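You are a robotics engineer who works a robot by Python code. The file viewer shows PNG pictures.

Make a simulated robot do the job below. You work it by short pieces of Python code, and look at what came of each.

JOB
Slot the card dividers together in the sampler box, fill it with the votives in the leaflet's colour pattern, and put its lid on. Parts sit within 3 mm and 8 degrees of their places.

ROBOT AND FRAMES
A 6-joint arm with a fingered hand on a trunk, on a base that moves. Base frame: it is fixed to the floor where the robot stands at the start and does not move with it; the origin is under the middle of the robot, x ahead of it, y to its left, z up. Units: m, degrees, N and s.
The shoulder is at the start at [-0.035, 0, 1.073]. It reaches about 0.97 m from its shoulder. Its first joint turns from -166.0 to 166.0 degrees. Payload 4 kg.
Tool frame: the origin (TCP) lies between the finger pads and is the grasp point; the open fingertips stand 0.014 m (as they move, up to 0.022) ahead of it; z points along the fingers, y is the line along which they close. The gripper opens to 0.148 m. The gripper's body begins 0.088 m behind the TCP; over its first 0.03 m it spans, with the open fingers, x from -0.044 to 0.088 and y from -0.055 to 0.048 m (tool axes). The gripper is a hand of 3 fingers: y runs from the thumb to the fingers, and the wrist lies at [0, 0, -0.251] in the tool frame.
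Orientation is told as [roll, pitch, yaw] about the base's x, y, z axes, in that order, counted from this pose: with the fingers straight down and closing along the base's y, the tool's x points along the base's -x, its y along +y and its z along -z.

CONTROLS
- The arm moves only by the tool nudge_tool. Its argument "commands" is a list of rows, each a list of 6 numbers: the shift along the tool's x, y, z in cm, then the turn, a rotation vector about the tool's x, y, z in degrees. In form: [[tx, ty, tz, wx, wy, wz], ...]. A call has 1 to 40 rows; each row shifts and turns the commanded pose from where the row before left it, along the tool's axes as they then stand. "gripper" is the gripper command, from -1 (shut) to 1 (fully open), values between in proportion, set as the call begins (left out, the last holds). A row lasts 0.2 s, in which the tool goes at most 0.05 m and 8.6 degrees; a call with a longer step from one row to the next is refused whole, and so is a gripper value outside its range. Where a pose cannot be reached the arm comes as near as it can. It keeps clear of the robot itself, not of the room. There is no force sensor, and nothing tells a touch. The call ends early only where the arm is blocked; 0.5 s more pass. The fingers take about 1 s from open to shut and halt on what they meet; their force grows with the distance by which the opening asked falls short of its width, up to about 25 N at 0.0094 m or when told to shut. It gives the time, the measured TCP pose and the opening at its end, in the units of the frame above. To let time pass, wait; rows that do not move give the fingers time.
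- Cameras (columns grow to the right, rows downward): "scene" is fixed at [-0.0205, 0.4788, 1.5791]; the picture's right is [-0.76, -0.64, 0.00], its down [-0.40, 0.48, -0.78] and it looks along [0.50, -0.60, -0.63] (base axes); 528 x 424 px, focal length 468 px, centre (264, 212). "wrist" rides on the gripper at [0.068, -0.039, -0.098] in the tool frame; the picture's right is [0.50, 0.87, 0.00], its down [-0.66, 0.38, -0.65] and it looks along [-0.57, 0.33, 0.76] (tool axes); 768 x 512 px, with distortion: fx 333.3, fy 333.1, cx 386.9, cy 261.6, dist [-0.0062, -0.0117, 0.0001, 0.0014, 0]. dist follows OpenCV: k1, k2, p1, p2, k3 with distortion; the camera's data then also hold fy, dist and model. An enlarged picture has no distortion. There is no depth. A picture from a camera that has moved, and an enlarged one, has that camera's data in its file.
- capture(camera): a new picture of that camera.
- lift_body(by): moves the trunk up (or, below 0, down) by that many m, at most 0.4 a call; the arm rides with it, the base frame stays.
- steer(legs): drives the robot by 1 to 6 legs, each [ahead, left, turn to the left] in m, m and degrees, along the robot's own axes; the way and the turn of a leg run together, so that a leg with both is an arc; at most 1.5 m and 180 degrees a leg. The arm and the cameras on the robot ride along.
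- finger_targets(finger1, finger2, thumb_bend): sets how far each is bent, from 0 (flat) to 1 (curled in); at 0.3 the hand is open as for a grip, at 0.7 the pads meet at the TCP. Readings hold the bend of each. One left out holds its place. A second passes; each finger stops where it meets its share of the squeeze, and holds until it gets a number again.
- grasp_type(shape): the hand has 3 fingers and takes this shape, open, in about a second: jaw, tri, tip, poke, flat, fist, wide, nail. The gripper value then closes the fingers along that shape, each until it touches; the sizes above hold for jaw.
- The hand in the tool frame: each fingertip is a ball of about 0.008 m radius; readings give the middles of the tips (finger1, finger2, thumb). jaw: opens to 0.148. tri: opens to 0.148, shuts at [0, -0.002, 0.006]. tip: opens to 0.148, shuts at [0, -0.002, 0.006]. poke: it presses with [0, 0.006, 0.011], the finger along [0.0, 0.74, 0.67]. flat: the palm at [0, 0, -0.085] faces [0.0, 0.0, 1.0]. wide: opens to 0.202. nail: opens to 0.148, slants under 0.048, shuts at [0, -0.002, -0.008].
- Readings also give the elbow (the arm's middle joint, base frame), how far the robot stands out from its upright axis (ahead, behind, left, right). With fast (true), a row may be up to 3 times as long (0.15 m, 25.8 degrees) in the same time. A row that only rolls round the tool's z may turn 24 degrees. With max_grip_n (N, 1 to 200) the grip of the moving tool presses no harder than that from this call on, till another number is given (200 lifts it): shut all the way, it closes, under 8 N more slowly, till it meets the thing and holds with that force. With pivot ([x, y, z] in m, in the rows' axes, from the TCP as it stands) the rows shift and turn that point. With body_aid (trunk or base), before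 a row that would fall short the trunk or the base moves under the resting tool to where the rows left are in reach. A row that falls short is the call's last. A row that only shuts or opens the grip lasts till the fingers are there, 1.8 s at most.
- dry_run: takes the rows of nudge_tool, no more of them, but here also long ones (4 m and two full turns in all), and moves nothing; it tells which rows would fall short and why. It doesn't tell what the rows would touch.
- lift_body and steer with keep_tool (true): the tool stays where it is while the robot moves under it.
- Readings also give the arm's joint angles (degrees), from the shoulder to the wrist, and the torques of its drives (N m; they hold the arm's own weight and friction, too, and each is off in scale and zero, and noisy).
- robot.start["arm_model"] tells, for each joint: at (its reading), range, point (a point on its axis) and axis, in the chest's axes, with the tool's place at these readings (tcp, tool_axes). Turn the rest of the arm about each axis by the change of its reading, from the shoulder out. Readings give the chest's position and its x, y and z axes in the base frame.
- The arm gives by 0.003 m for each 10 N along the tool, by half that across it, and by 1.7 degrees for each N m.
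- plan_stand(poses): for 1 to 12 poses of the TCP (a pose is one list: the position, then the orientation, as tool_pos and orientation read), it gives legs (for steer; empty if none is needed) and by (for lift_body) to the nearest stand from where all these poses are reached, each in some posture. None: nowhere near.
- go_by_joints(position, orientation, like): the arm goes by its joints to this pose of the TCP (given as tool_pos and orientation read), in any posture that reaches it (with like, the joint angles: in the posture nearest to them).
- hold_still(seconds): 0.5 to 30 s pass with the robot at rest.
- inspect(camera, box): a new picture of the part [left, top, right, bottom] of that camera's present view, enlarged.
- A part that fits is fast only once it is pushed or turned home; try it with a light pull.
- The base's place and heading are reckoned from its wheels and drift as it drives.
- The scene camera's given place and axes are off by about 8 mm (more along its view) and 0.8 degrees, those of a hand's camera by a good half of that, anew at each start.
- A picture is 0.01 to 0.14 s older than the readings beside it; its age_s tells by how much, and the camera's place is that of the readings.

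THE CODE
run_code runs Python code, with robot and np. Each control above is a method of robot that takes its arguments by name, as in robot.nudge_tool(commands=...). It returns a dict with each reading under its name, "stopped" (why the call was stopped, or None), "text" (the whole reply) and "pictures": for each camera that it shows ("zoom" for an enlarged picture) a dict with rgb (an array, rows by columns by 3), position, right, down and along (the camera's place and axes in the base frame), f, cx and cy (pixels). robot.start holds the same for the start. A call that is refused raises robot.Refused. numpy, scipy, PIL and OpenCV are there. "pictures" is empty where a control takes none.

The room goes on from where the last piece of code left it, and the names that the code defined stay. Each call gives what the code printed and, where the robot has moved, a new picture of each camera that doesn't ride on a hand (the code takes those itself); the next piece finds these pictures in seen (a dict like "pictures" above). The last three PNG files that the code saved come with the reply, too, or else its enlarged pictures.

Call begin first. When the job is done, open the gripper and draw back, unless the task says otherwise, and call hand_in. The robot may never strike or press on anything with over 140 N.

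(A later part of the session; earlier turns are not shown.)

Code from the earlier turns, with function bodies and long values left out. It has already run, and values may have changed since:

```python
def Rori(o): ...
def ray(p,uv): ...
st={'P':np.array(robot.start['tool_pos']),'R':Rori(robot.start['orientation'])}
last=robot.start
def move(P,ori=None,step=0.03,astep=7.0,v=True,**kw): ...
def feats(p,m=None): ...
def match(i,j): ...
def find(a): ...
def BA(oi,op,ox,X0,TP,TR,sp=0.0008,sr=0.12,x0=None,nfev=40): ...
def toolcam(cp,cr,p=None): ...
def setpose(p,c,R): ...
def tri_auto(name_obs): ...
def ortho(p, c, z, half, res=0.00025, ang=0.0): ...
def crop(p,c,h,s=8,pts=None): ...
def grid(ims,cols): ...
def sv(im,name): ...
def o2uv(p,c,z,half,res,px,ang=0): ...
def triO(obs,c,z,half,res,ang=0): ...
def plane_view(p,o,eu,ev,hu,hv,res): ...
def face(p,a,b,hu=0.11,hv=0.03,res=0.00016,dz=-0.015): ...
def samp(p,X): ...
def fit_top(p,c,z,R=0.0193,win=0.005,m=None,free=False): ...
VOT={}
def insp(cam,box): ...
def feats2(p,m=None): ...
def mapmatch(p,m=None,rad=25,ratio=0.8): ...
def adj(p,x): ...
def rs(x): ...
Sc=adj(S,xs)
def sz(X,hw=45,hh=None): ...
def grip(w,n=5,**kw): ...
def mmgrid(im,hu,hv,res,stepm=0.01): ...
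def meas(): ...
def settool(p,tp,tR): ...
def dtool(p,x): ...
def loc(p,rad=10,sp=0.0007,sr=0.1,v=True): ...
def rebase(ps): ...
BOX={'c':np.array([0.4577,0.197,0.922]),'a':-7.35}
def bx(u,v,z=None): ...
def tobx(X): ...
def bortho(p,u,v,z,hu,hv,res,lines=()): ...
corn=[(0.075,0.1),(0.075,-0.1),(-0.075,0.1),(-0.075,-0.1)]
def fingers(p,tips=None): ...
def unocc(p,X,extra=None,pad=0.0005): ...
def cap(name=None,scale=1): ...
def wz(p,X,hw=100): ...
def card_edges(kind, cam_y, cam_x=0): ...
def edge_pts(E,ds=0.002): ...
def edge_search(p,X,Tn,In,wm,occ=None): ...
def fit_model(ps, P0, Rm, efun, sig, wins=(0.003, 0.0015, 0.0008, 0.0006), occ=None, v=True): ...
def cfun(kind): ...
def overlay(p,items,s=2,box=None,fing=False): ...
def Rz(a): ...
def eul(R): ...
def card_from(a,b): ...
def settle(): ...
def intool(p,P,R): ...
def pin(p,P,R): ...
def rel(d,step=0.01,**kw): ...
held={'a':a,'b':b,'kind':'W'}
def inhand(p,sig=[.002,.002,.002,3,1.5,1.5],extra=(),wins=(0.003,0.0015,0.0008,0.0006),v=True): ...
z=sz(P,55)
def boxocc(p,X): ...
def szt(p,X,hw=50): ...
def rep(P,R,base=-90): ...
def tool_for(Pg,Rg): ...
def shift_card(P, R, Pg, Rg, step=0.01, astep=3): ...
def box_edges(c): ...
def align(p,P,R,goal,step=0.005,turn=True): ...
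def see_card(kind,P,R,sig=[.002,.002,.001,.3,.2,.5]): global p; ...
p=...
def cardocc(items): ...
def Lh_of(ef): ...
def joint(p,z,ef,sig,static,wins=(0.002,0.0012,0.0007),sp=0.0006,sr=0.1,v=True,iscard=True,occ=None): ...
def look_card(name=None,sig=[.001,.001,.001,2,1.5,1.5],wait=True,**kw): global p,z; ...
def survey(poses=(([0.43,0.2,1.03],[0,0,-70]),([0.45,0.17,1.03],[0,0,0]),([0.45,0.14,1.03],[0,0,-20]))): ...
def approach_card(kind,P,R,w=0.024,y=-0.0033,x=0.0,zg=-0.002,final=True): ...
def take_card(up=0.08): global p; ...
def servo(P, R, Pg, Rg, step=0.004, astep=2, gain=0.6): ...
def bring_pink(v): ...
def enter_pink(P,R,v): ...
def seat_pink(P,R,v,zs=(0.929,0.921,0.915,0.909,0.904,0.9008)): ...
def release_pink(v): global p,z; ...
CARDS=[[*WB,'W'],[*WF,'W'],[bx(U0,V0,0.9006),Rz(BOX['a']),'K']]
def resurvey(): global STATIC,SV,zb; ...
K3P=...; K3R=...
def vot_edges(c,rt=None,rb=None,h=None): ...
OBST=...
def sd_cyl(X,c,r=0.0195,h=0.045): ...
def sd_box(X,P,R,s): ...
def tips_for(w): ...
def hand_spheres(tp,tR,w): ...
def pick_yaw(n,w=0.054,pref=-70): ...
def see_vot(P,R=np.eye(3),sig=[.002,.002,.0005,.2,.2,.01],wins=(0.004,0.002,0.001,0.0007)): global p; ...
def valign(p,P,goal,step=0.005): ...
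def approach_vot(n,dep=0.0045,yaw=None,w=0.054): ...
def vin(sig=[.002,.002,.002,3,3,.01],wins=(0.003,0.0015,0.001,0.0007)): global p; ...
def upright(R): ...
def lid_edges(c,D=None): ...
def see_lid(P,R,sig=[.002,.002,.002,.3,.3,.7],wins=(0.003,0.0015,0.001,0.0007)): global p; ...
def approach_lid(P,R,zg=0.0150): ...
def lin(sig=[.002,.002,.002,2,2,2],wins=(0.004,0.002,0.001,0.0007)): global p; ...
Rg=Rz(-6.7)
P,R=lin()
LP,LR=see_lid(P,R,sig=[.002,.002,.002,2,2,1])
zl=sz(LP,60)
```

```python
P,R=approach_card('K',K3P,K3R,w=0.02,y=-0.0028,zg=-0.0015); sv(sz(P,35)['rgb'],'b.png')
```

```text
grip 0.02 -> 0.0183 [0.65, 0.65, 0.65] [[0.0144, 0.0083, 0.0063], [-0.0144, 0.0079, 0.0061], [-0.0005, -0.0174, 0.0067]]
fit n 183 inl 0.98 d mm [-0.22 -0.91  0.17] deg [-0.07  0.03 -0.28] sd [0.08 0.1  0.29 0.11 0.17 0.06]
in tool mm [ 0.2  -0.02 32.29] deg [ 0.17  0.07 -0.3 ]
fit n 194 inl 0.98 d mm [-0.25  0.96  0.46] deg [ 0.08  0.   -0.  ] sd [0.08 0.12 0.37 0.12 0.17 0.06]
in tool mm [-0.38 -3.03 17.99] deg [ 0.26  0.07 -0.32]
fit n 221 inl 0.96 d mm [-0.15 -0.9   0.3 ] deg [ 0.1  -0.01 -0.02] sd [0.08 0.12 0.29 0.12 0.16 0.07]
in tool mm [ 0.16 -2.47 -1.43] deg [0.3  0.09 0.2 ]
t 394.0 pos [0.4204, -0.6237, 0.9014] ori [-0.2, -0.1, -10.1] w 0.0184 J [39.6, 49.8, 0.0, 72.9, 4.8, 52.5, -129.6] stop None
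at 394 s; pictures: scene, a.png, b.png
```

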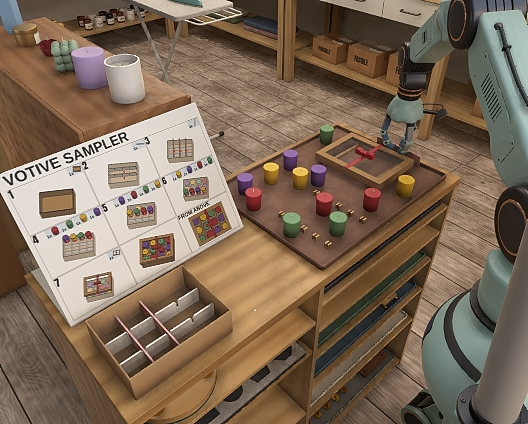

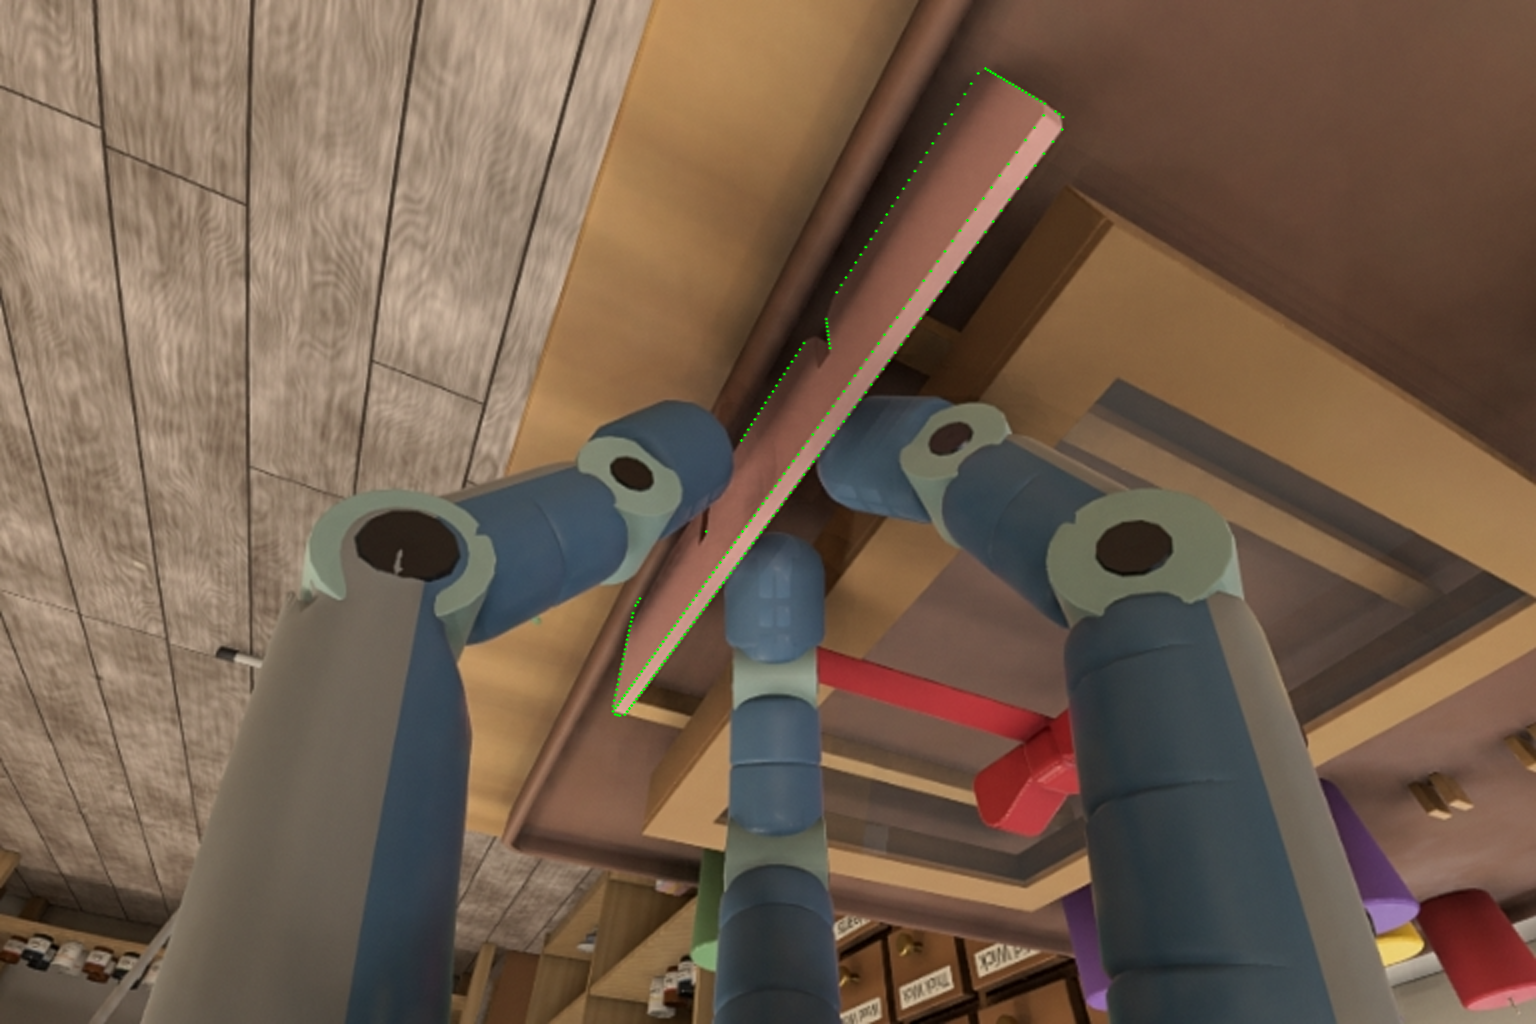

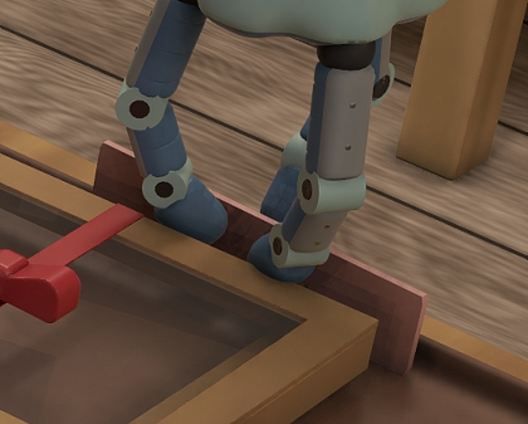

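```python
def boxcheck(name='c.png'):
    Zc=[sz(bx(*c),20) for c in corn]
    sv(grid([bortho(z_,*c,0.922,0.014,0.014,0.00008,[(k,s*v) for k,vs in (('u',(0.0735,0.0765)),('v',(0.0985,0.1015))) for v in vs for s in(-1,1)]) for z_,c in zip(Zc,corn)],4),name)
boxcheck()
P,R=take_card(up=0.09); del OBST['K3']
move([0.43,-0.3,1.005],[0,0,-30],step=0.02,astep=6,v=False)
U0=0.0004; V0=0.00035
P,R=bring_pink(V0-0.05)
```

```text
grip 0 -> 0.0 [0.7, 0.7, 0.7] [[0.007, 0.0048, 0.0066], [-0.0054, 0.006, 0.0054], [-0.0002, -0.0085, 0.0068]]
fit n 190 inl 0.96 d mm [-0.18  0.27  0.18] deg [ 1.88 -0.14  0.9 ] sd [0.1  0.15 0.39 0.15 0.27 0.1 ]
in tool mm [ 0.34 -2.21 -1.62] deg [ 2.18 -0.07  1.09]
fit n 189 inl 0.96 d mm [ 0.02 -0.2   0.32] deg [ 0.91 -0.35 -0.61] sd [0.1  0.15 0.41 0.16 0.28 0.09]
in tool mm [ 0.32 -2.42 -1.93] deg [ 3.09 -0.39  0.47]
in tool mm [ 0.43 -1.99 -1.43] deg [ 3.35 -1.67  0.  ]
in tool mm [ 0.45 -1.96 -1.37] deg [ 3.32 -1.76 -0.03]
[[0.0056, 0.0064, 0.0058], [-0.0054, 0.006, 0.0054], [0.0, -0.009, 0.0065]] 0.0002
t 409.5 pos [0.4495, 0.1475, 0.9686] ori [-3.4, 1.9, 2.6] w 0.0 J [-43.5, 36.5, 0.0, 87.5, -7.4, 55.1, -52.1] stop None
   err mm [-1.9153 -2.4368  2.0933]
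joint [(90, 0.96), (197, 0.89), (116, 0.68), (105, 0.62), (173, 0.55), (112, 0.28)] nf 38 tool d [ 0.08  0.04 -0.66] [ 0.04 -0.11 -0.06] | in tool [ 0.21 -2.26 -1.6 ] [ 4.73 -1.1  -0.06]
  box u,v,z mm -2.19 -53.01 970.24  roll 1.44 pitch 0.64 yaw 10.06
joint [(95, 0.92), (206, 0.98), (117, 0.67), (105, 0.63), (173, 0.95), (109, 0.9)] nf 43 tool d [1.36 0.09 0.23] [ 0.02 -0.02 -0.  ] | in tool [ 0.15 -2.3  -1.68] [ 4.8  -1.1  -0.06]
  box u,v,z mm 0.82 -50.29 962.35  roll 0.01 pitch -0.02 yaw 10.06
at 412 s; pictures: scene, c.png, a.png, b.png
```

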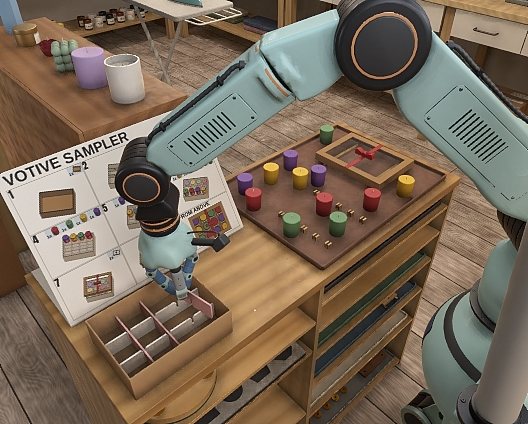

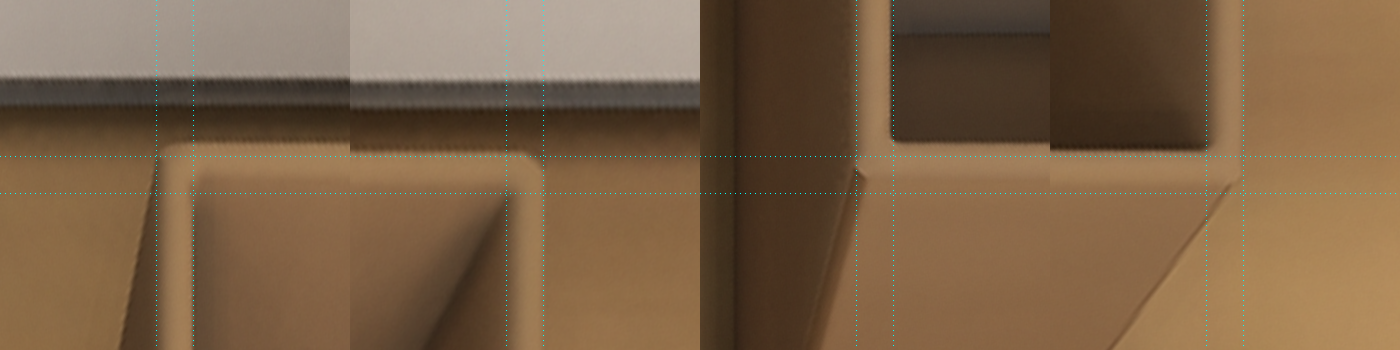

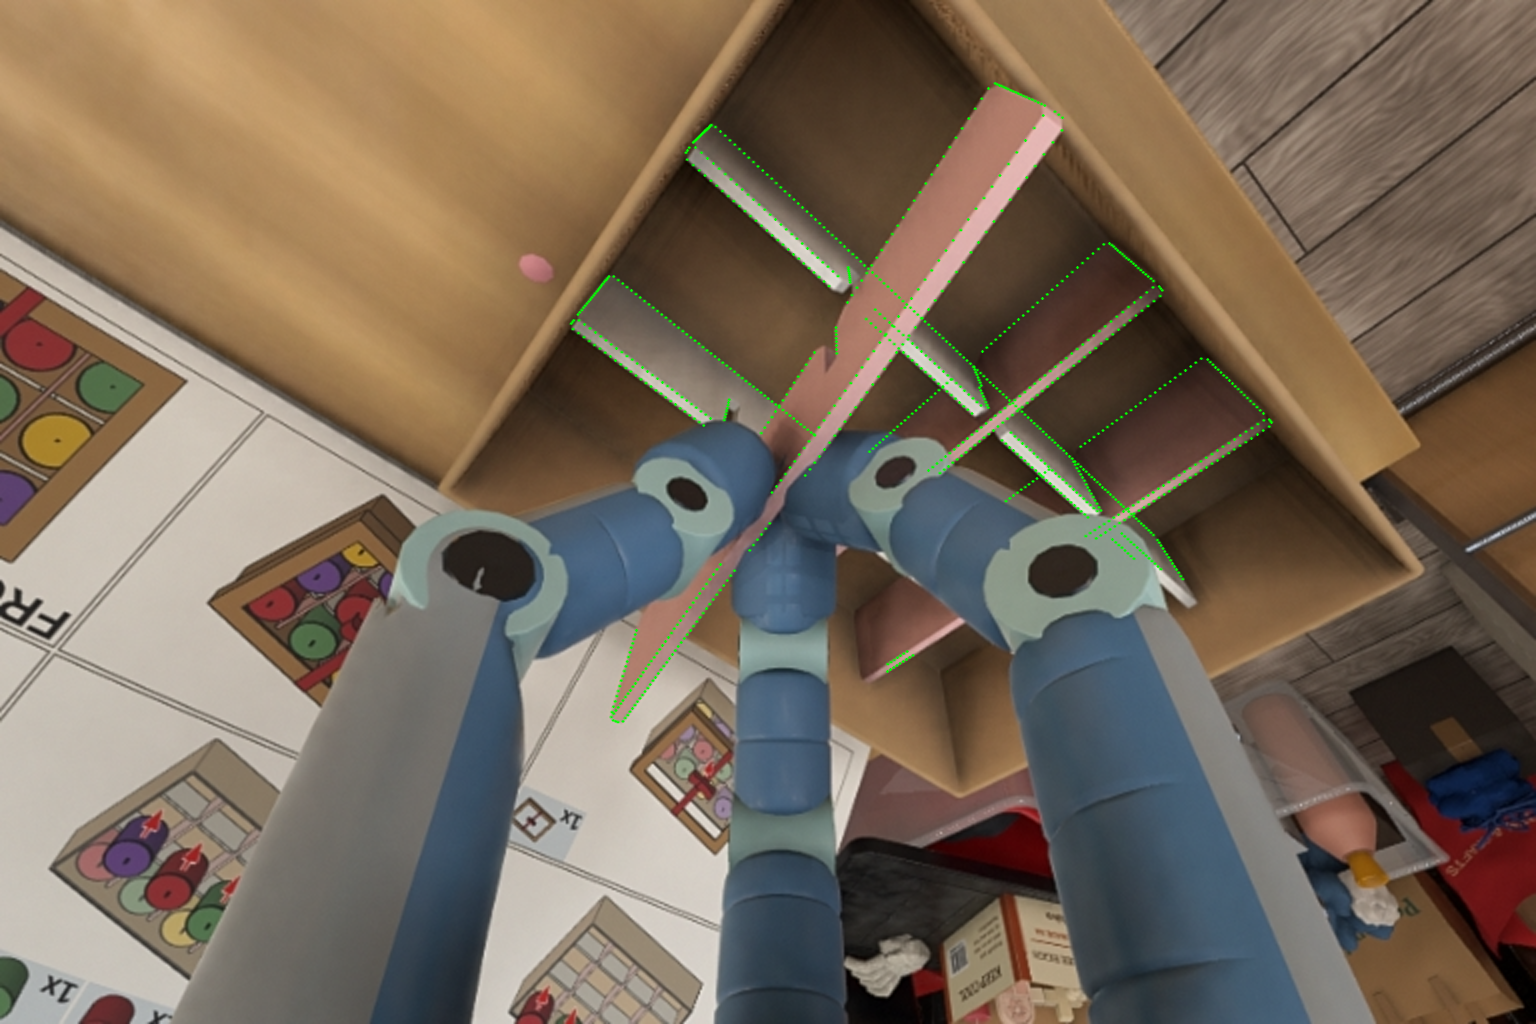

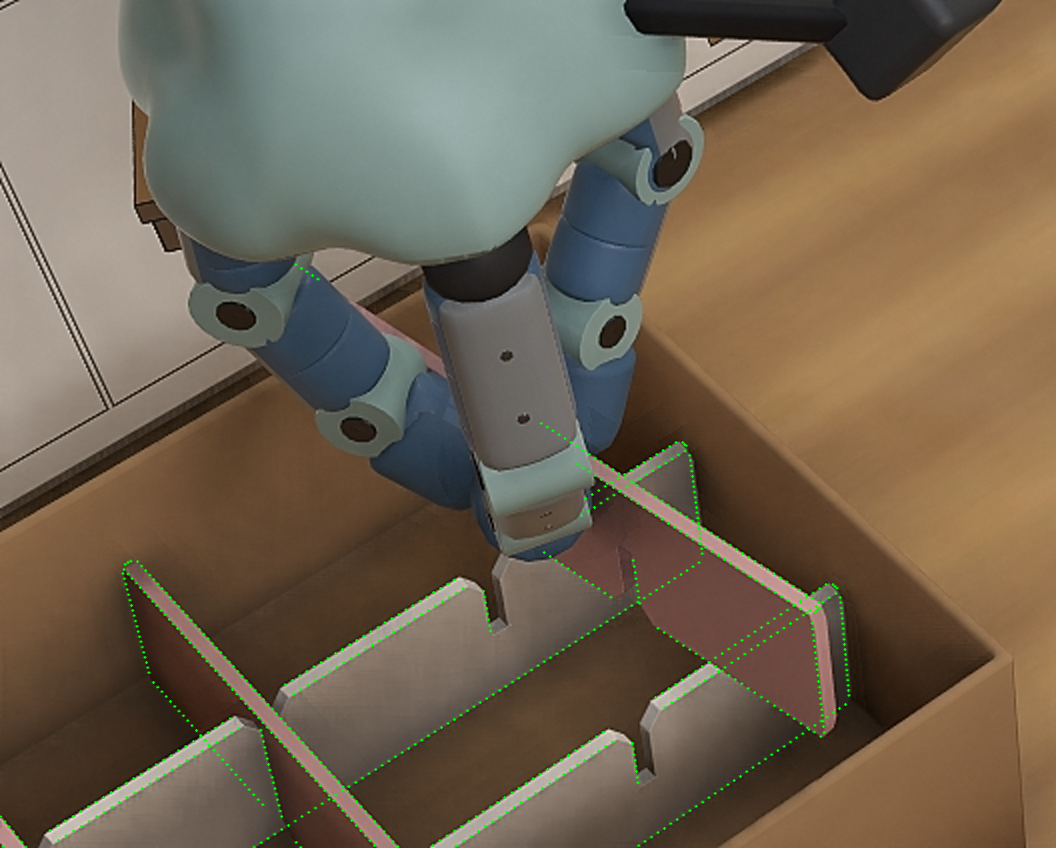

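```python
BOX['c']=bx(0.0007,0.0002); BOX['a']=-7.55
for c in CARDS: rep(c[0],c[1],-90 if c[2]=='W' else 0)
U0=0.0; V0=0.00015
P,R=enter_pink(P,R,V0-0.05); P,R=seat_pink(P,R,V0-0.05,zs=(0.929,0.921,0.9135))
```

```text
box u,v,z mm 24.63 0.22 900.75  roll 0.35 pitch 0.10 yaw -0.03
  box u,v,z mm -25.18 0.05 900.56  roll 0.95 pitch 0.08 yaw 0.39
  box u,v,z mm 0.17 0.52 900.59  roll -0.10 pitch 0.20 yaw 0.14
  box u,v,z mm 0.15 50.81 900.62  roll -3.28 pitch 0.19 yaw 0.03
joint [(76, 0.96), (169, 0.96), (97, 0.77), (105, 0.7), (183, 0.95), (102, 0.9)] nf 34 tool d [0.31 0.09 0.06] [0.02 0.01 0.01] | in tool [ 0.19 -2.31 -1.77] [ 4.78 -1.19 -0.08]
  box u,v,z mm -0.35 -49.57 943.30  roll -0.01 pitch -0.07 yaw 10.20
joint [(63, 0.98), (253, 0.94), (111, 0.8), (134, 0.74), (182, 0.93), (107, 0.04)] nf 24 tool d [-1.34  0.42  0.22] [-0.07 -0.16 -0.2 ] | in tool [ 0.05 -2.6  -2.4 ] [ 5.17 -0.84  0.21]
  box u,v,z mm -0.31 -50.22 941.87  roll 0.35 pitch 0.13 yaw -0.00
joint [(60, 0.95), (254, 0.93), (107, 0.82), (137, 0.66), (183, 0.96), (102, 0.82)] nf 17 tool d [-1.3   0.54 -0.35] [-0.04 -0.14 -0.27] | in tool [ 0.11 -2.63 -2.48] [ 5.19 -0.88  0.18]
  box u,v,z mm -0.16 -49.43 937.33  roll 0.35 pitch 0.09 yaw -0.10
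joint [(47, 0.94), (256, 0.95), (96, 0.79), (138, 0.73), (184, 0.95), (93, 0.86)] nf 13 tool d [-1.53  0.41 -0.31] [-0.   -0.15 -0.28] | in tool [ 0.   -2.58 -2.36] [ 5.23 -0.82  0.24]
  box u,v,z mm -0.44 -49.77 928.20  roll 0.40 pitch 0.14 yaw -0.08
joint [(38, 0.97), (251, 0.95), (96, 0.83), (137, 0.75), (186, 0.9), (83, 0.88)] nf 14 tool d [-1.4   0.74  0.13] [ 0.   -0.1  -0.25] | in tool [-0.07 -2.51 -2.18] [ 5.27 -0.57  0.33]
  box u,v,z mm -0.21 -49.93 921.13  roll -0.01 pitch 0.41 yaw -0.03
joint [(35, 0.97), (231, 0.95), (97, 0.7), (145, 0.83), (188, 0.89), (71, 0.9)] nf 10 tool d [-0.98 -0.51 -0.31] [-0.02  0.02 -0.25] | in tool [-0.06 -2.56 -2.27] [ 5.37 -0.68  0.34]
  box u,v,z mm -0.29 -49.98 913.22  roll 0.11 pitch 0.37 yaw -0.00
at 422 s; pictures: scene, a.png, b.png
```

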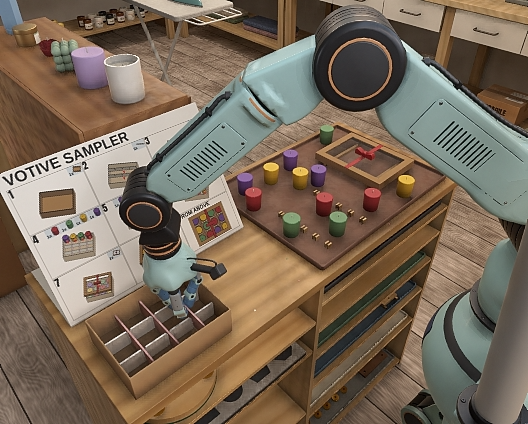

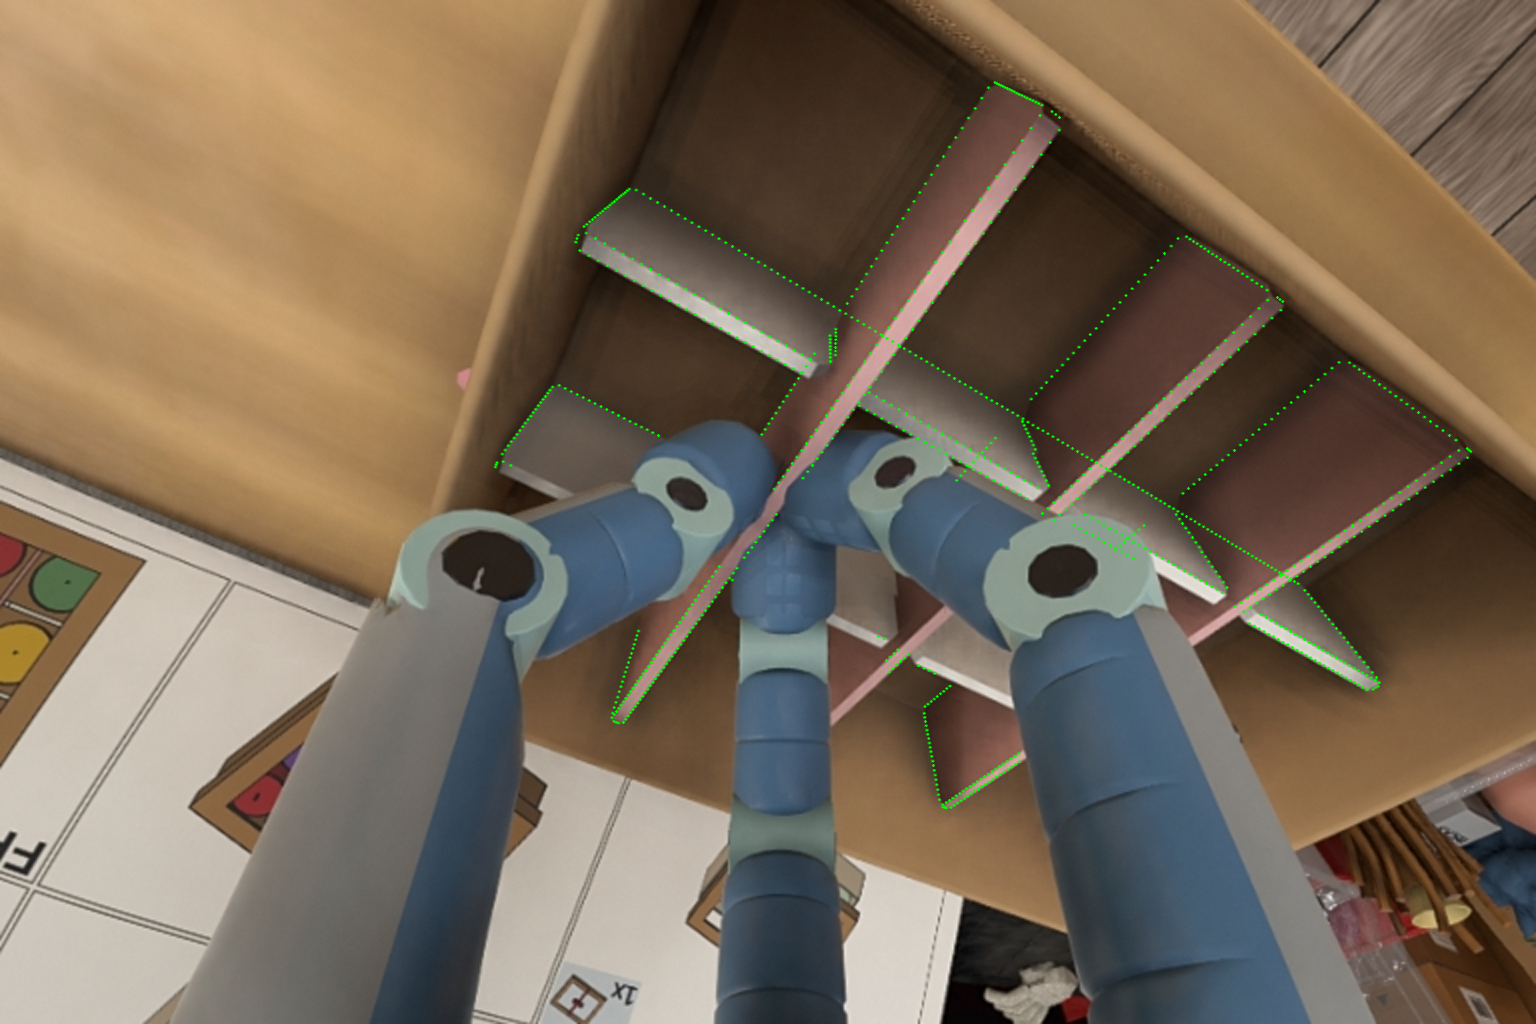

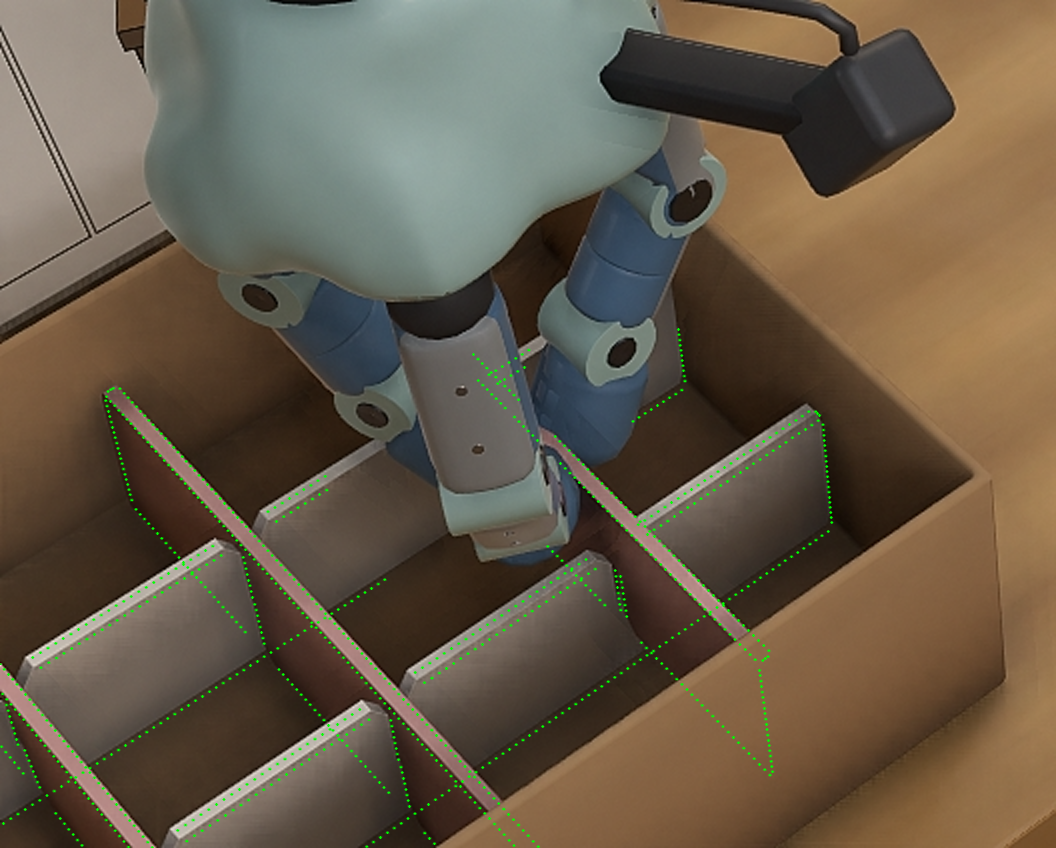

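```python
release_pink(V0-0.05)
CARDS.append([bx(U0+0.001,V0-0.05,0.9006),Rz(BOX['a']),'K']); resurvey(); boxcheck()
```

```text
grip 0.019 -> 0.018 [0.65, 0.65, 0.65] [[0.0151, 0.0084, 0.0052], [-0.0153, 0.0089, 0.0053], [-0.0002, -0.017, 0.0055]]
loc n 13 inl 6 med 0.81 d [ 0.27 -1.09 -0.37] [-0.05  0.05  0.01]
grip 0.1 -> 0.0975 [0.43, 0.43, 0.44] [[0.0502, 0.0283, 0.0062], [-0.0503, 0.0288, 0.0054], [0.0002, -0.058, 0.0059]]
loc n 110 inl 92 med 0.29 d [ 0.41 -0.09  0.12] [ 0.05 -0.06  0.04]
loc n 139 inl 118 med 0.29 d [0.17 0.56 0.12] [-0.05  0.01  0.04]
loc n 99 inl 82 med 0.27 d [-0.35 -0.31  0.03] [-0.02 -0.13  0.04]
fit n 1076 inl 0.93 d mm [ 0.29  1.7  -0.06] deg [-0.12 -0.06  0.41] sd [0.06 0.04 0.07 0.05 0.06 0.03]
  box u,v,z mm 26.33 -0.07 900.70  roll 0.23 pitch 0.04 yaw 0.39
fit n 1016 inl 0.90 d mm [ 0.25  1.54 -0.09] deg [-0.73 -0.05  0.15] sd [0.05 0.02 0.06 0.04 0.06 0.02]
  box u,v,z mm -23.64 -0.18 900.49  roll 0.22 pitch 0.03 yaw 0.54
fit n 842 inl 0.80 d mm [ 1.12 -0.51 -0.05] deg [0.72 0.   0.27] sd [0.07 0.01 0.05 0.07 0.06 0.02]
  box u,v,z mm 1.29 0.02 900.54  roll 0.61 pitch 0.20 yaw 0.42
fit n 709 inl 0.84 d mm [ 0.89 -0.4  -0.06] deg [ 0.53 -0.01  0.22] sd [0.09 0.01 0.05 0.07 0.06 0.02]
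  box u,v,z mm 1.04 50.40 900.58  roll -2.75 pitch 0.19 yaw 0.25
fit n 838 inl 0.77 d mm [ 0.81 -0.12 -0.02] deg [0.26 0.19 0.33] sd [0.07 0.02 0.05 0.07 0.07 0.02]
  box u,v,z mm 1.81 -49.97 900.58  roll 0.26 pitch 0.18 yaw 0.33
at 436 s; pictures: scene, a.png, b.png, c.png
```

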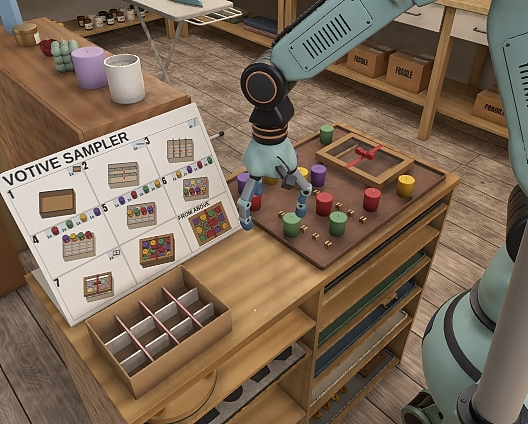

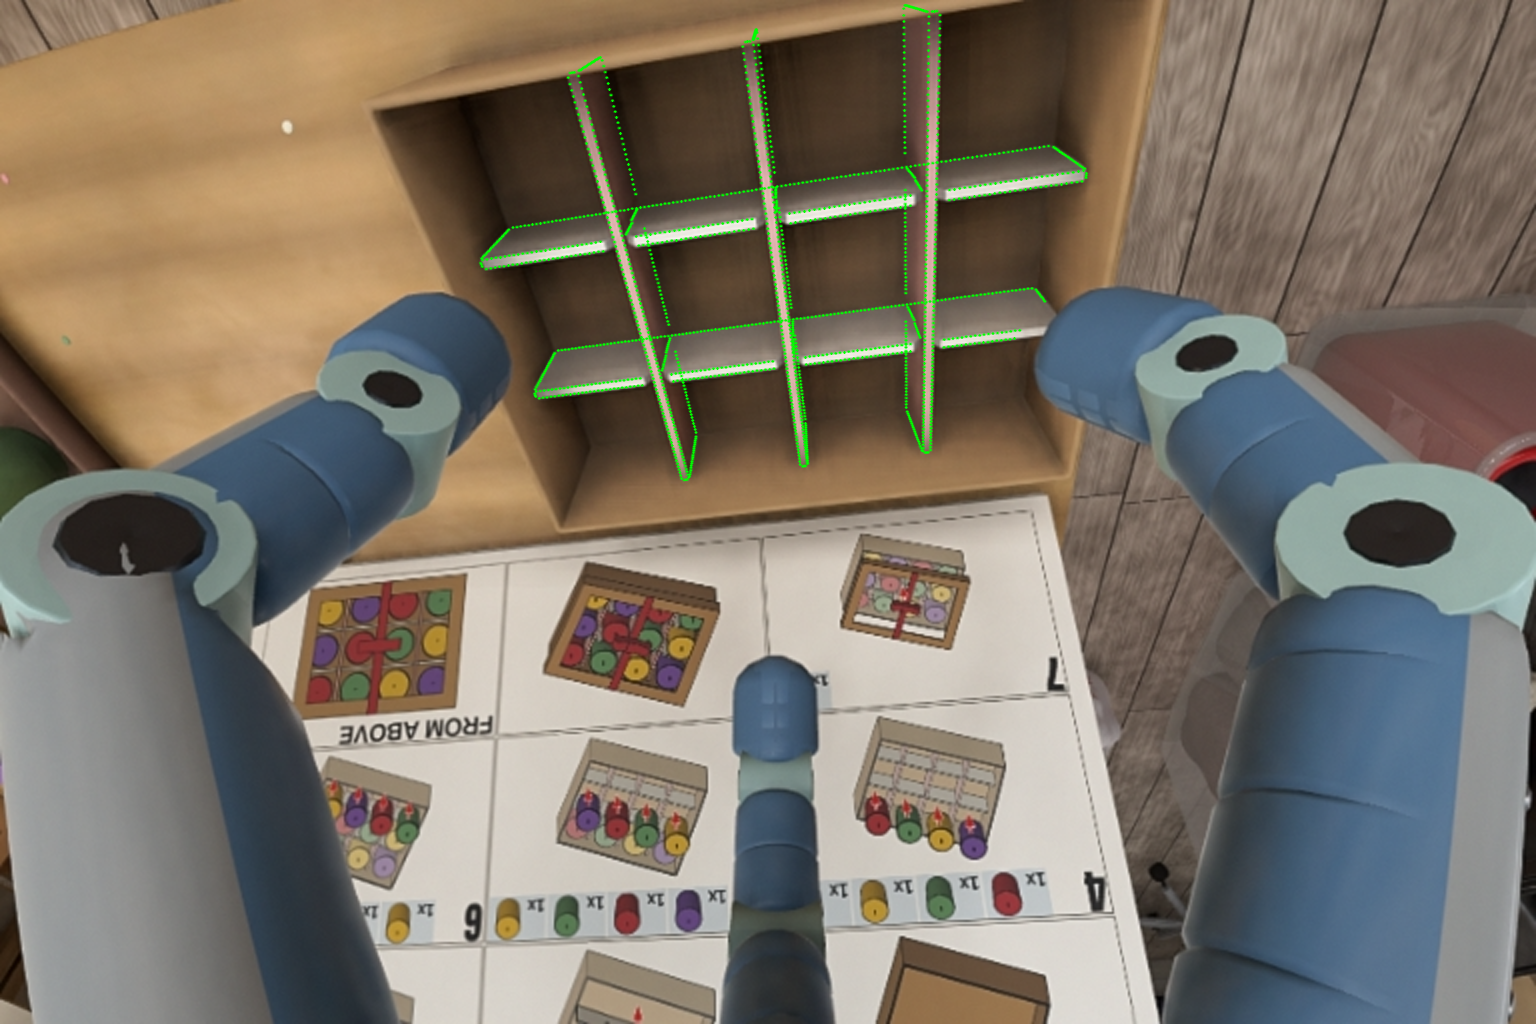

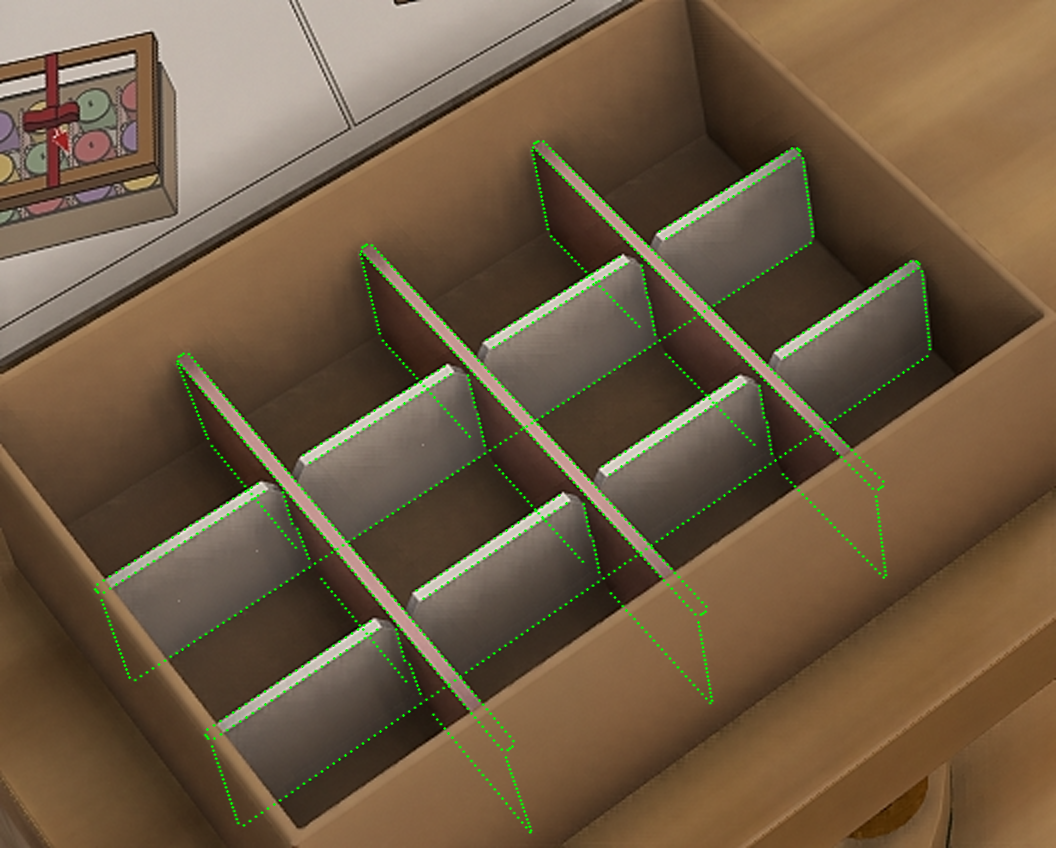

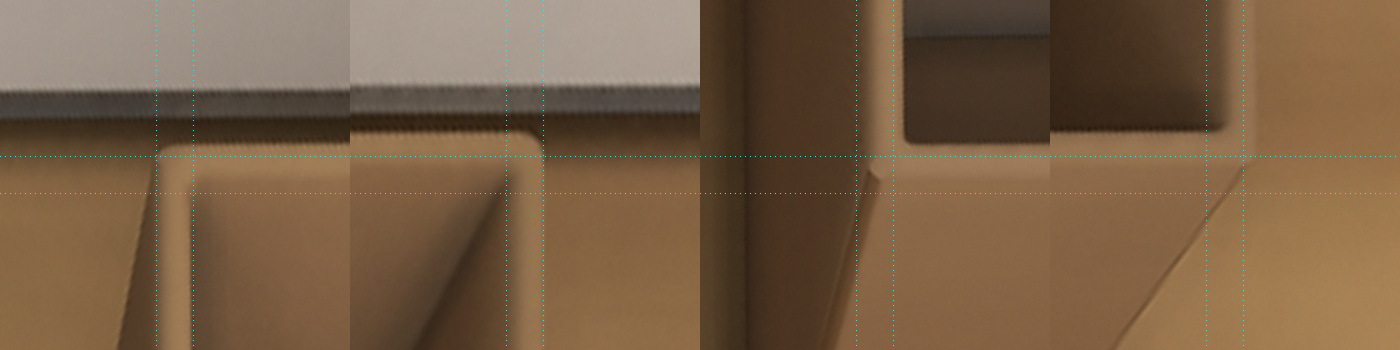

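```python
BOX['c']=bx(0.0014,-0.00025); BOX['a']=-7.25
for c in CARDS: rep(c[0],c[1],-90 if c[2]=='W' else 0)
nl=np.array([-1.6937,0.2255,1.0]); dl=-0.0869/np.linalg.norm(nl); nl/=np.linalg.norm(nl)
def onleaf(uv):
    o,d=ray(Sc,uv); return o+d*(dl-o@nl)/(d@nl)
LBR,LTR=onleaf((243,226)),onleaf((194,101)); print(LBR,LTR)
el=np.cross([0,0,1],nl); el/=np.linalg.norm(el); el*=-np.sign(el[1]); ul=np.cross(nl,el); ul*=np.sign(ul[2])
zf=sz(onleaf((209,222)),35); sv(plane_view(zf,onleaf((209,222)),el,ul,0.075,0.055,0.00018),'a.png')
def sd_leaf(X): return np.maximum((X-LBR)@el,X@nl-dl)
def extra_spheres(tp,tR): return np.array([[*(tp+tR@np.array(a)),r] for a,r in (([0.072,-0.041,-0.105],0.024),([0,0,-0.11],0.055),([0,0,-0.16],0.045),([0,0,-0.25],0.06))])
def pick_yaw(n,w=0.054,pref=-60):
    best=[]
    for yaw in np.arange(-130,-9,5.):
        tp=VOT[n]+[0,0,0.002]; B=hand_spheres(tp,Rori([0,0,yaw]),w); E=np.vstack([B,extra_spheres(tp,Rori([0,0,yaw]))])
        d=min([(sd_cyl(B[:,:3],c)-B[:,3]).min() for m,c in VOT.items() if m!=n]+[(sd_box(B[:,:3],*o)-B[:,3]).min() for o in OBST.values()]+[(sd_leaf(E[:,:3])-E[:,3]).min()-0.008])
        best.append((min(d,0.012)-abs(yaw-pref)*1e-5,yaw,d))
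    b=max(best); print(n,'yaw',b[1],'clear mm %.1f'%(b[2]*1000)); return b[1]
for n in VOT: pick_yaw(n)
PLACED={}
def cell(i,j): return (0.05-0.05*i,0.075-0.05*j)   # row 0 = back, column 0 = left
def box_clear(B):
    Rb=Rz(BOX['a']); obs=[(bx(s*0.075,0),Rb,[0.0015,0.1015,0.06]) for s in(-1,1)]+[(bx(0,s*0.1),Rb,[0.0765,0.0015,0.06]) for s in(-1,1)]+[(a,b,[0.0975 if k=='W' else 0.0725,0.0015,0.034]) for a,b,k in CARDS]
    return min([(sd_box(B[:,:3],*o)-B[:,3]).min() for o in obs]+[(sd_cyl(B[:,:3],c)-B[:,3]).min() for c in PLACED.values()])
def plan_cell(i,j,w=0.046,top=0.0017,pref=-50):
    out=[]
    for yb in np.arange(-105,16,5.):
        B0=hand_spheres(np.zeros(3),Rori([0,0,yb+BOX['a']]),w); B0[:,3]=np.minimum(B0[:,3]-0.0006,0.0105)
        for zt in np.arange(0.9116,0.94,0.0005):
            B=B0.copy(); B[:,:3]+=bx(*cell(i,j),zt+top)
            if box_clear(B)>0.0003: break
        out.append((zt+abs(yb-pref)*2e-6,zt,yb))
    _,zt,yb=min(out); print('cell',i,j,'yaw',yb,'top z %.4f'%zt,'fall mm %.1f'%((zt-0.9116)*1000)); return yb,zt
for i in range(3):
    for j in range(4): plan_cell(i,j)
```

```text
box u,v,z mm 24.93 0.05 900.70  roll 0.23 pitch 0.04 yaw 0.09
  box u,v,z mm -25.04 0.20 900.49  roll 0.22 pitch 0.03 yaw 0.24
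  box u,v,z mm -0.11 0.27 900.54  roll 0.61 pitch 0.20 yaw 0.12
  box u,v,z mm -0.09 50.66 900.58  roll -2.75 pitch 0.19 yaw -0.05
  box u,v,z mm 0.15 -49.72 900.58  roll 0.26 pitch 0.18 yaw 0.03
[ 0.5491 -0.1199  0.8701] [ 0.6995 -0.1394  1.1293]
P1 yaw -60.0 clear mm 15.4
R1 yaw -35.0 clear mm 4.2
Y1 yaw -60.0 clear mm 13.3
Y2 yaw -70.0 clear mm 13.7
P2 yaw -60.0 clear mm 14.9
P3 yaw -60.0 clear mm 33.7
G1 yaw -60.0 clear mm 34.4
R2 yaw -60.0 clear mm 35.1
G2 yaw -45.0 clear mm 12.4
R3 yaw -60.0 clear mm 38.9
Y3 yaw -75.0 clear mm 12.5
G3 yaw -55.0 clear mm 13.5
cell 0 0 yaw -45.0 top z 0.9341 fall mm 22.5
cell 0 1 yaw -90.0 top z 0.9316 fall mm 20.0
cell 0 2 yaw -90.0 top z 0.9316 fall mm 20.0
cell 0 3 yaw -15.0 top z 0.9341 fall mm 22.5
cell 1 0 yaw 0.0 top z 0.9316 fall mm 20.0
cell 1 1 yaw -50.0 top z 0.9136 fall mm 2.0
cell 1 2 yaw -50.0 top z 0.9136 fall mm 2.0
cell 1 3 yaw -60.0 top z 0.9316 fall mm 20.0
cell 2 0 yaw -75.0 top z 0.9341 fall mm 22.5
cell 2 1 yaw -30.0 top z 0.9316 fall mm 20.0
cell 2 2 yaw -30.0 top z 0.9316 fall mm 20.0
cell 2 3 yaw -105.0 top z 0.9341 fall mm 22.5
at 436 s; pictures: a.png
```

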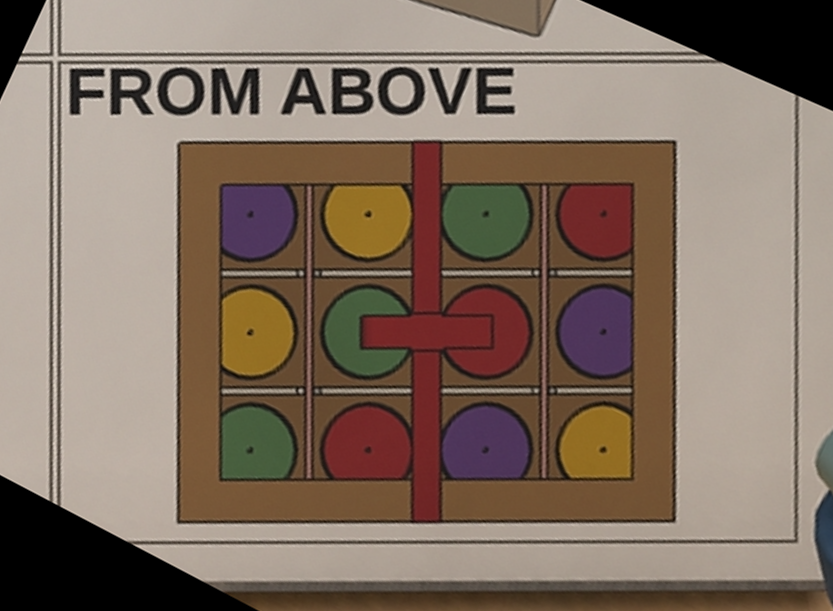

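```python
def votocc(p,X,P=None,R=None,skip=None):
    o=np.array(p['position']); d=o-X; d/=np.linalg.norm(d,axis=1,keepdims=True); Q=X[:,None]+d[:,None]*np.arange(0.002,0.13,0.003)[None,:,None]; ok=np.ones(len(X),bool)
    for c in [c for k,c in PLACED.items() if k!=skip]+([P] if P is not None else []):
        own=(np.hypot(X[:,0]-c[0],X[:,1]-c[1])<0.0212)&(X[:,2]<c[2]+0.002)&(X[:,2]>c[2]-0.047)
        r=np.hypot(Q[...,0]-c[0],Q[...,1]-c[1]); zz=Q[...,2]-c[2]
        ok&=own|~((r<0.0205)&(zz<0.001)&(zz>-0.046)).any(1)
    return ok
def top_edges(c): return vot_edges(np.array([0,0,1.]))
def statics(): return [(a,b,cfun(k)) for a,b,k in CARDS]
def look_vot(name=None,sig=[.001,.001,.001,2,2,.01],wins=(0.0025,0.0015,0.0008)):
    global p,z
    settle(); p=cap(); z=szt(p,p['tp']+p['tR']@held['a'],40)
    p,P,R=joint(p,z,vot_edges,sig,statics(),wins=wins,iscard=False,occ=votocc,v=False)
    C=P-R[:,2]*0.0225; uv=tobx(C)-held['cell']; ax=np.degrees(Rz(-BOX['a'])@R[:,2])[:2]
    print('  centre off mm',(uv*1000).round(2),'top z %.4f'%P[2],'tilt',ax.round(2),'| in tool',(held['a']*1000).round(2),np.degrees(held['b'][:2,2]).round(2),'w',last['gripper_width'])
    if name: sv(overlay(p,[(P,R,vot_edges)]+statics()),'a.png'); sv(overlay(z,[(P,R,vot_edges)]),'b.png')
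    return P,R
def take_vot(n,dep=0.0045,yaw=None):
    approach_vot(n,dep,yaw); grip(0,n=6,max_grip_n=6); vin(); rel([0,0,0.006],step=0.002); P,R=vin()
    assert held['a'][2]<0.0035 and 0.032<last['gripper_width']<0.04,'bad grip'
    rel([0,0,0.075],step=0.015); del VOT[n]
def bring_vot(i,j):
    yb,zt=plan_cell(i,j); held['cell']=np.array(cell(i,j)); held['ij']=(i,j); held['zt']=zt
    if st['P'][0]>0.5: move([0.49,min(st['P'][1],-0.24),0.995],step=0.025,v=False)
    move([0.46,-0.05,0.995],[0,0,yb+BOX['a']],step=0.03,v=False); move(bx(*cell(i,j),0.985),step=0.03,v=False)
    vin(); P,R=look_vot(wins=(0.004,0.002,0.001))
    assert held['a'][2]<0.004
    servo(P,R,bx(*cell(i,j),0.955),upright(R),step=0.008); P,R=look_vot()
    return P,R
def lower_vot(P,R,tol=0.0005):
    i,j=held['ij']; zt=held['zt']
    servo(P,R,bx(*cell(i,j),zt),upright(R),step=0.004); P,R=look_vot(name=1)
    for k in range(2):
        C=P-R[:,2]*0.0225
        if np.linalg.norm(tobx(C)-held['cell'])<tol and abs(P[2]-zt)<0.001 and np.degrees(np.arccos(R[2,2]))<0.9: break
        servo(P,R,bx(*cell(i,j),zt),upright(R),gain=0.5); P,R=look_vot(name=1)
    return P,R
move([0.44,-0.15,1.0],[0,0,-60],v=False)
take_vot('G1'); P,R=bring_vot(0,2); P,R=lower_vot(P,R)
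```

```text
G1 yaw -60.0 clear mm 34.4
fit n 162 inl 0.83 d mm [0.17 0.63 0.58] deg [ 0.13 -0.43  0.  ] sd [0.12 0.09 0.18 0.13 0.12 0.01]
   in tool mm [ 1.98  3.47 22.82] axis [-0.01 -0.38]
fit n 162 inl 0.78 d mm [-0.68  0.29  1.21] deg [-0.12 -0.32 -0.  ] sd [0.13 0.09 0.16 0.13 0.14 0.01]
   in tool mm [0.51 0.19 1.66] axis [ 0.19 -0.1 ]
grip 0 -> 0.0355 [0.61, 0.6, 0.61] [[0.0222, 0.0137, 0.0064], [-0.0227, 0.0131, 0.0048], [0.0002, -0.0254, 0.006]]
   in tool mm [0.78 0.17 0.83] axis [ 1.36 -1.09] w 0.0355 tips z [0.0064, 0.0048, 0.006]
   in tool mm [0.74 0.16 0.94] axis [ 1.72 -1.15] w 0.0355 tips z [0.0064, 0.0048, 0.006]
cell 0 2 yaw -90.0 top z 0.9316 fall mm 20.0
   in tool mm [0.96 0.38 0.4 ] axis [ 1.25 -0.82] w 0.0355 tips z [0.0064, 0.0058, 0.006]
  centre off mm [-2.11 -3.58] top z 0.9847 tilt [-0.94  0.97] | in tool [0.72 0.34 0.63] [ 1.11 -0.96] w 0.0355
  centre off mm [-0.56  0.1 ] top z 0.9557 tilt [-0.07  0.29] | in tool [0.56 0.38 0.85] [ 0.98 -0.9 ] w 0.0355
  centre off mm [-0.71  1.07] top z 0.9319 tilt [ 0.17 -0.19] | in tool [0.6  0.29 0.72] [ 0.86 -1.06] w 0.0355
  centre off mm [0.12 0.28] top z 0.9316 tilt [ 0.26 -0.2 ] | in tool [0.46 0.38 0.83] [ 0.82 -0.97] w 0.0355
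at 456 s; pictures: scene, a.png, b.png
```

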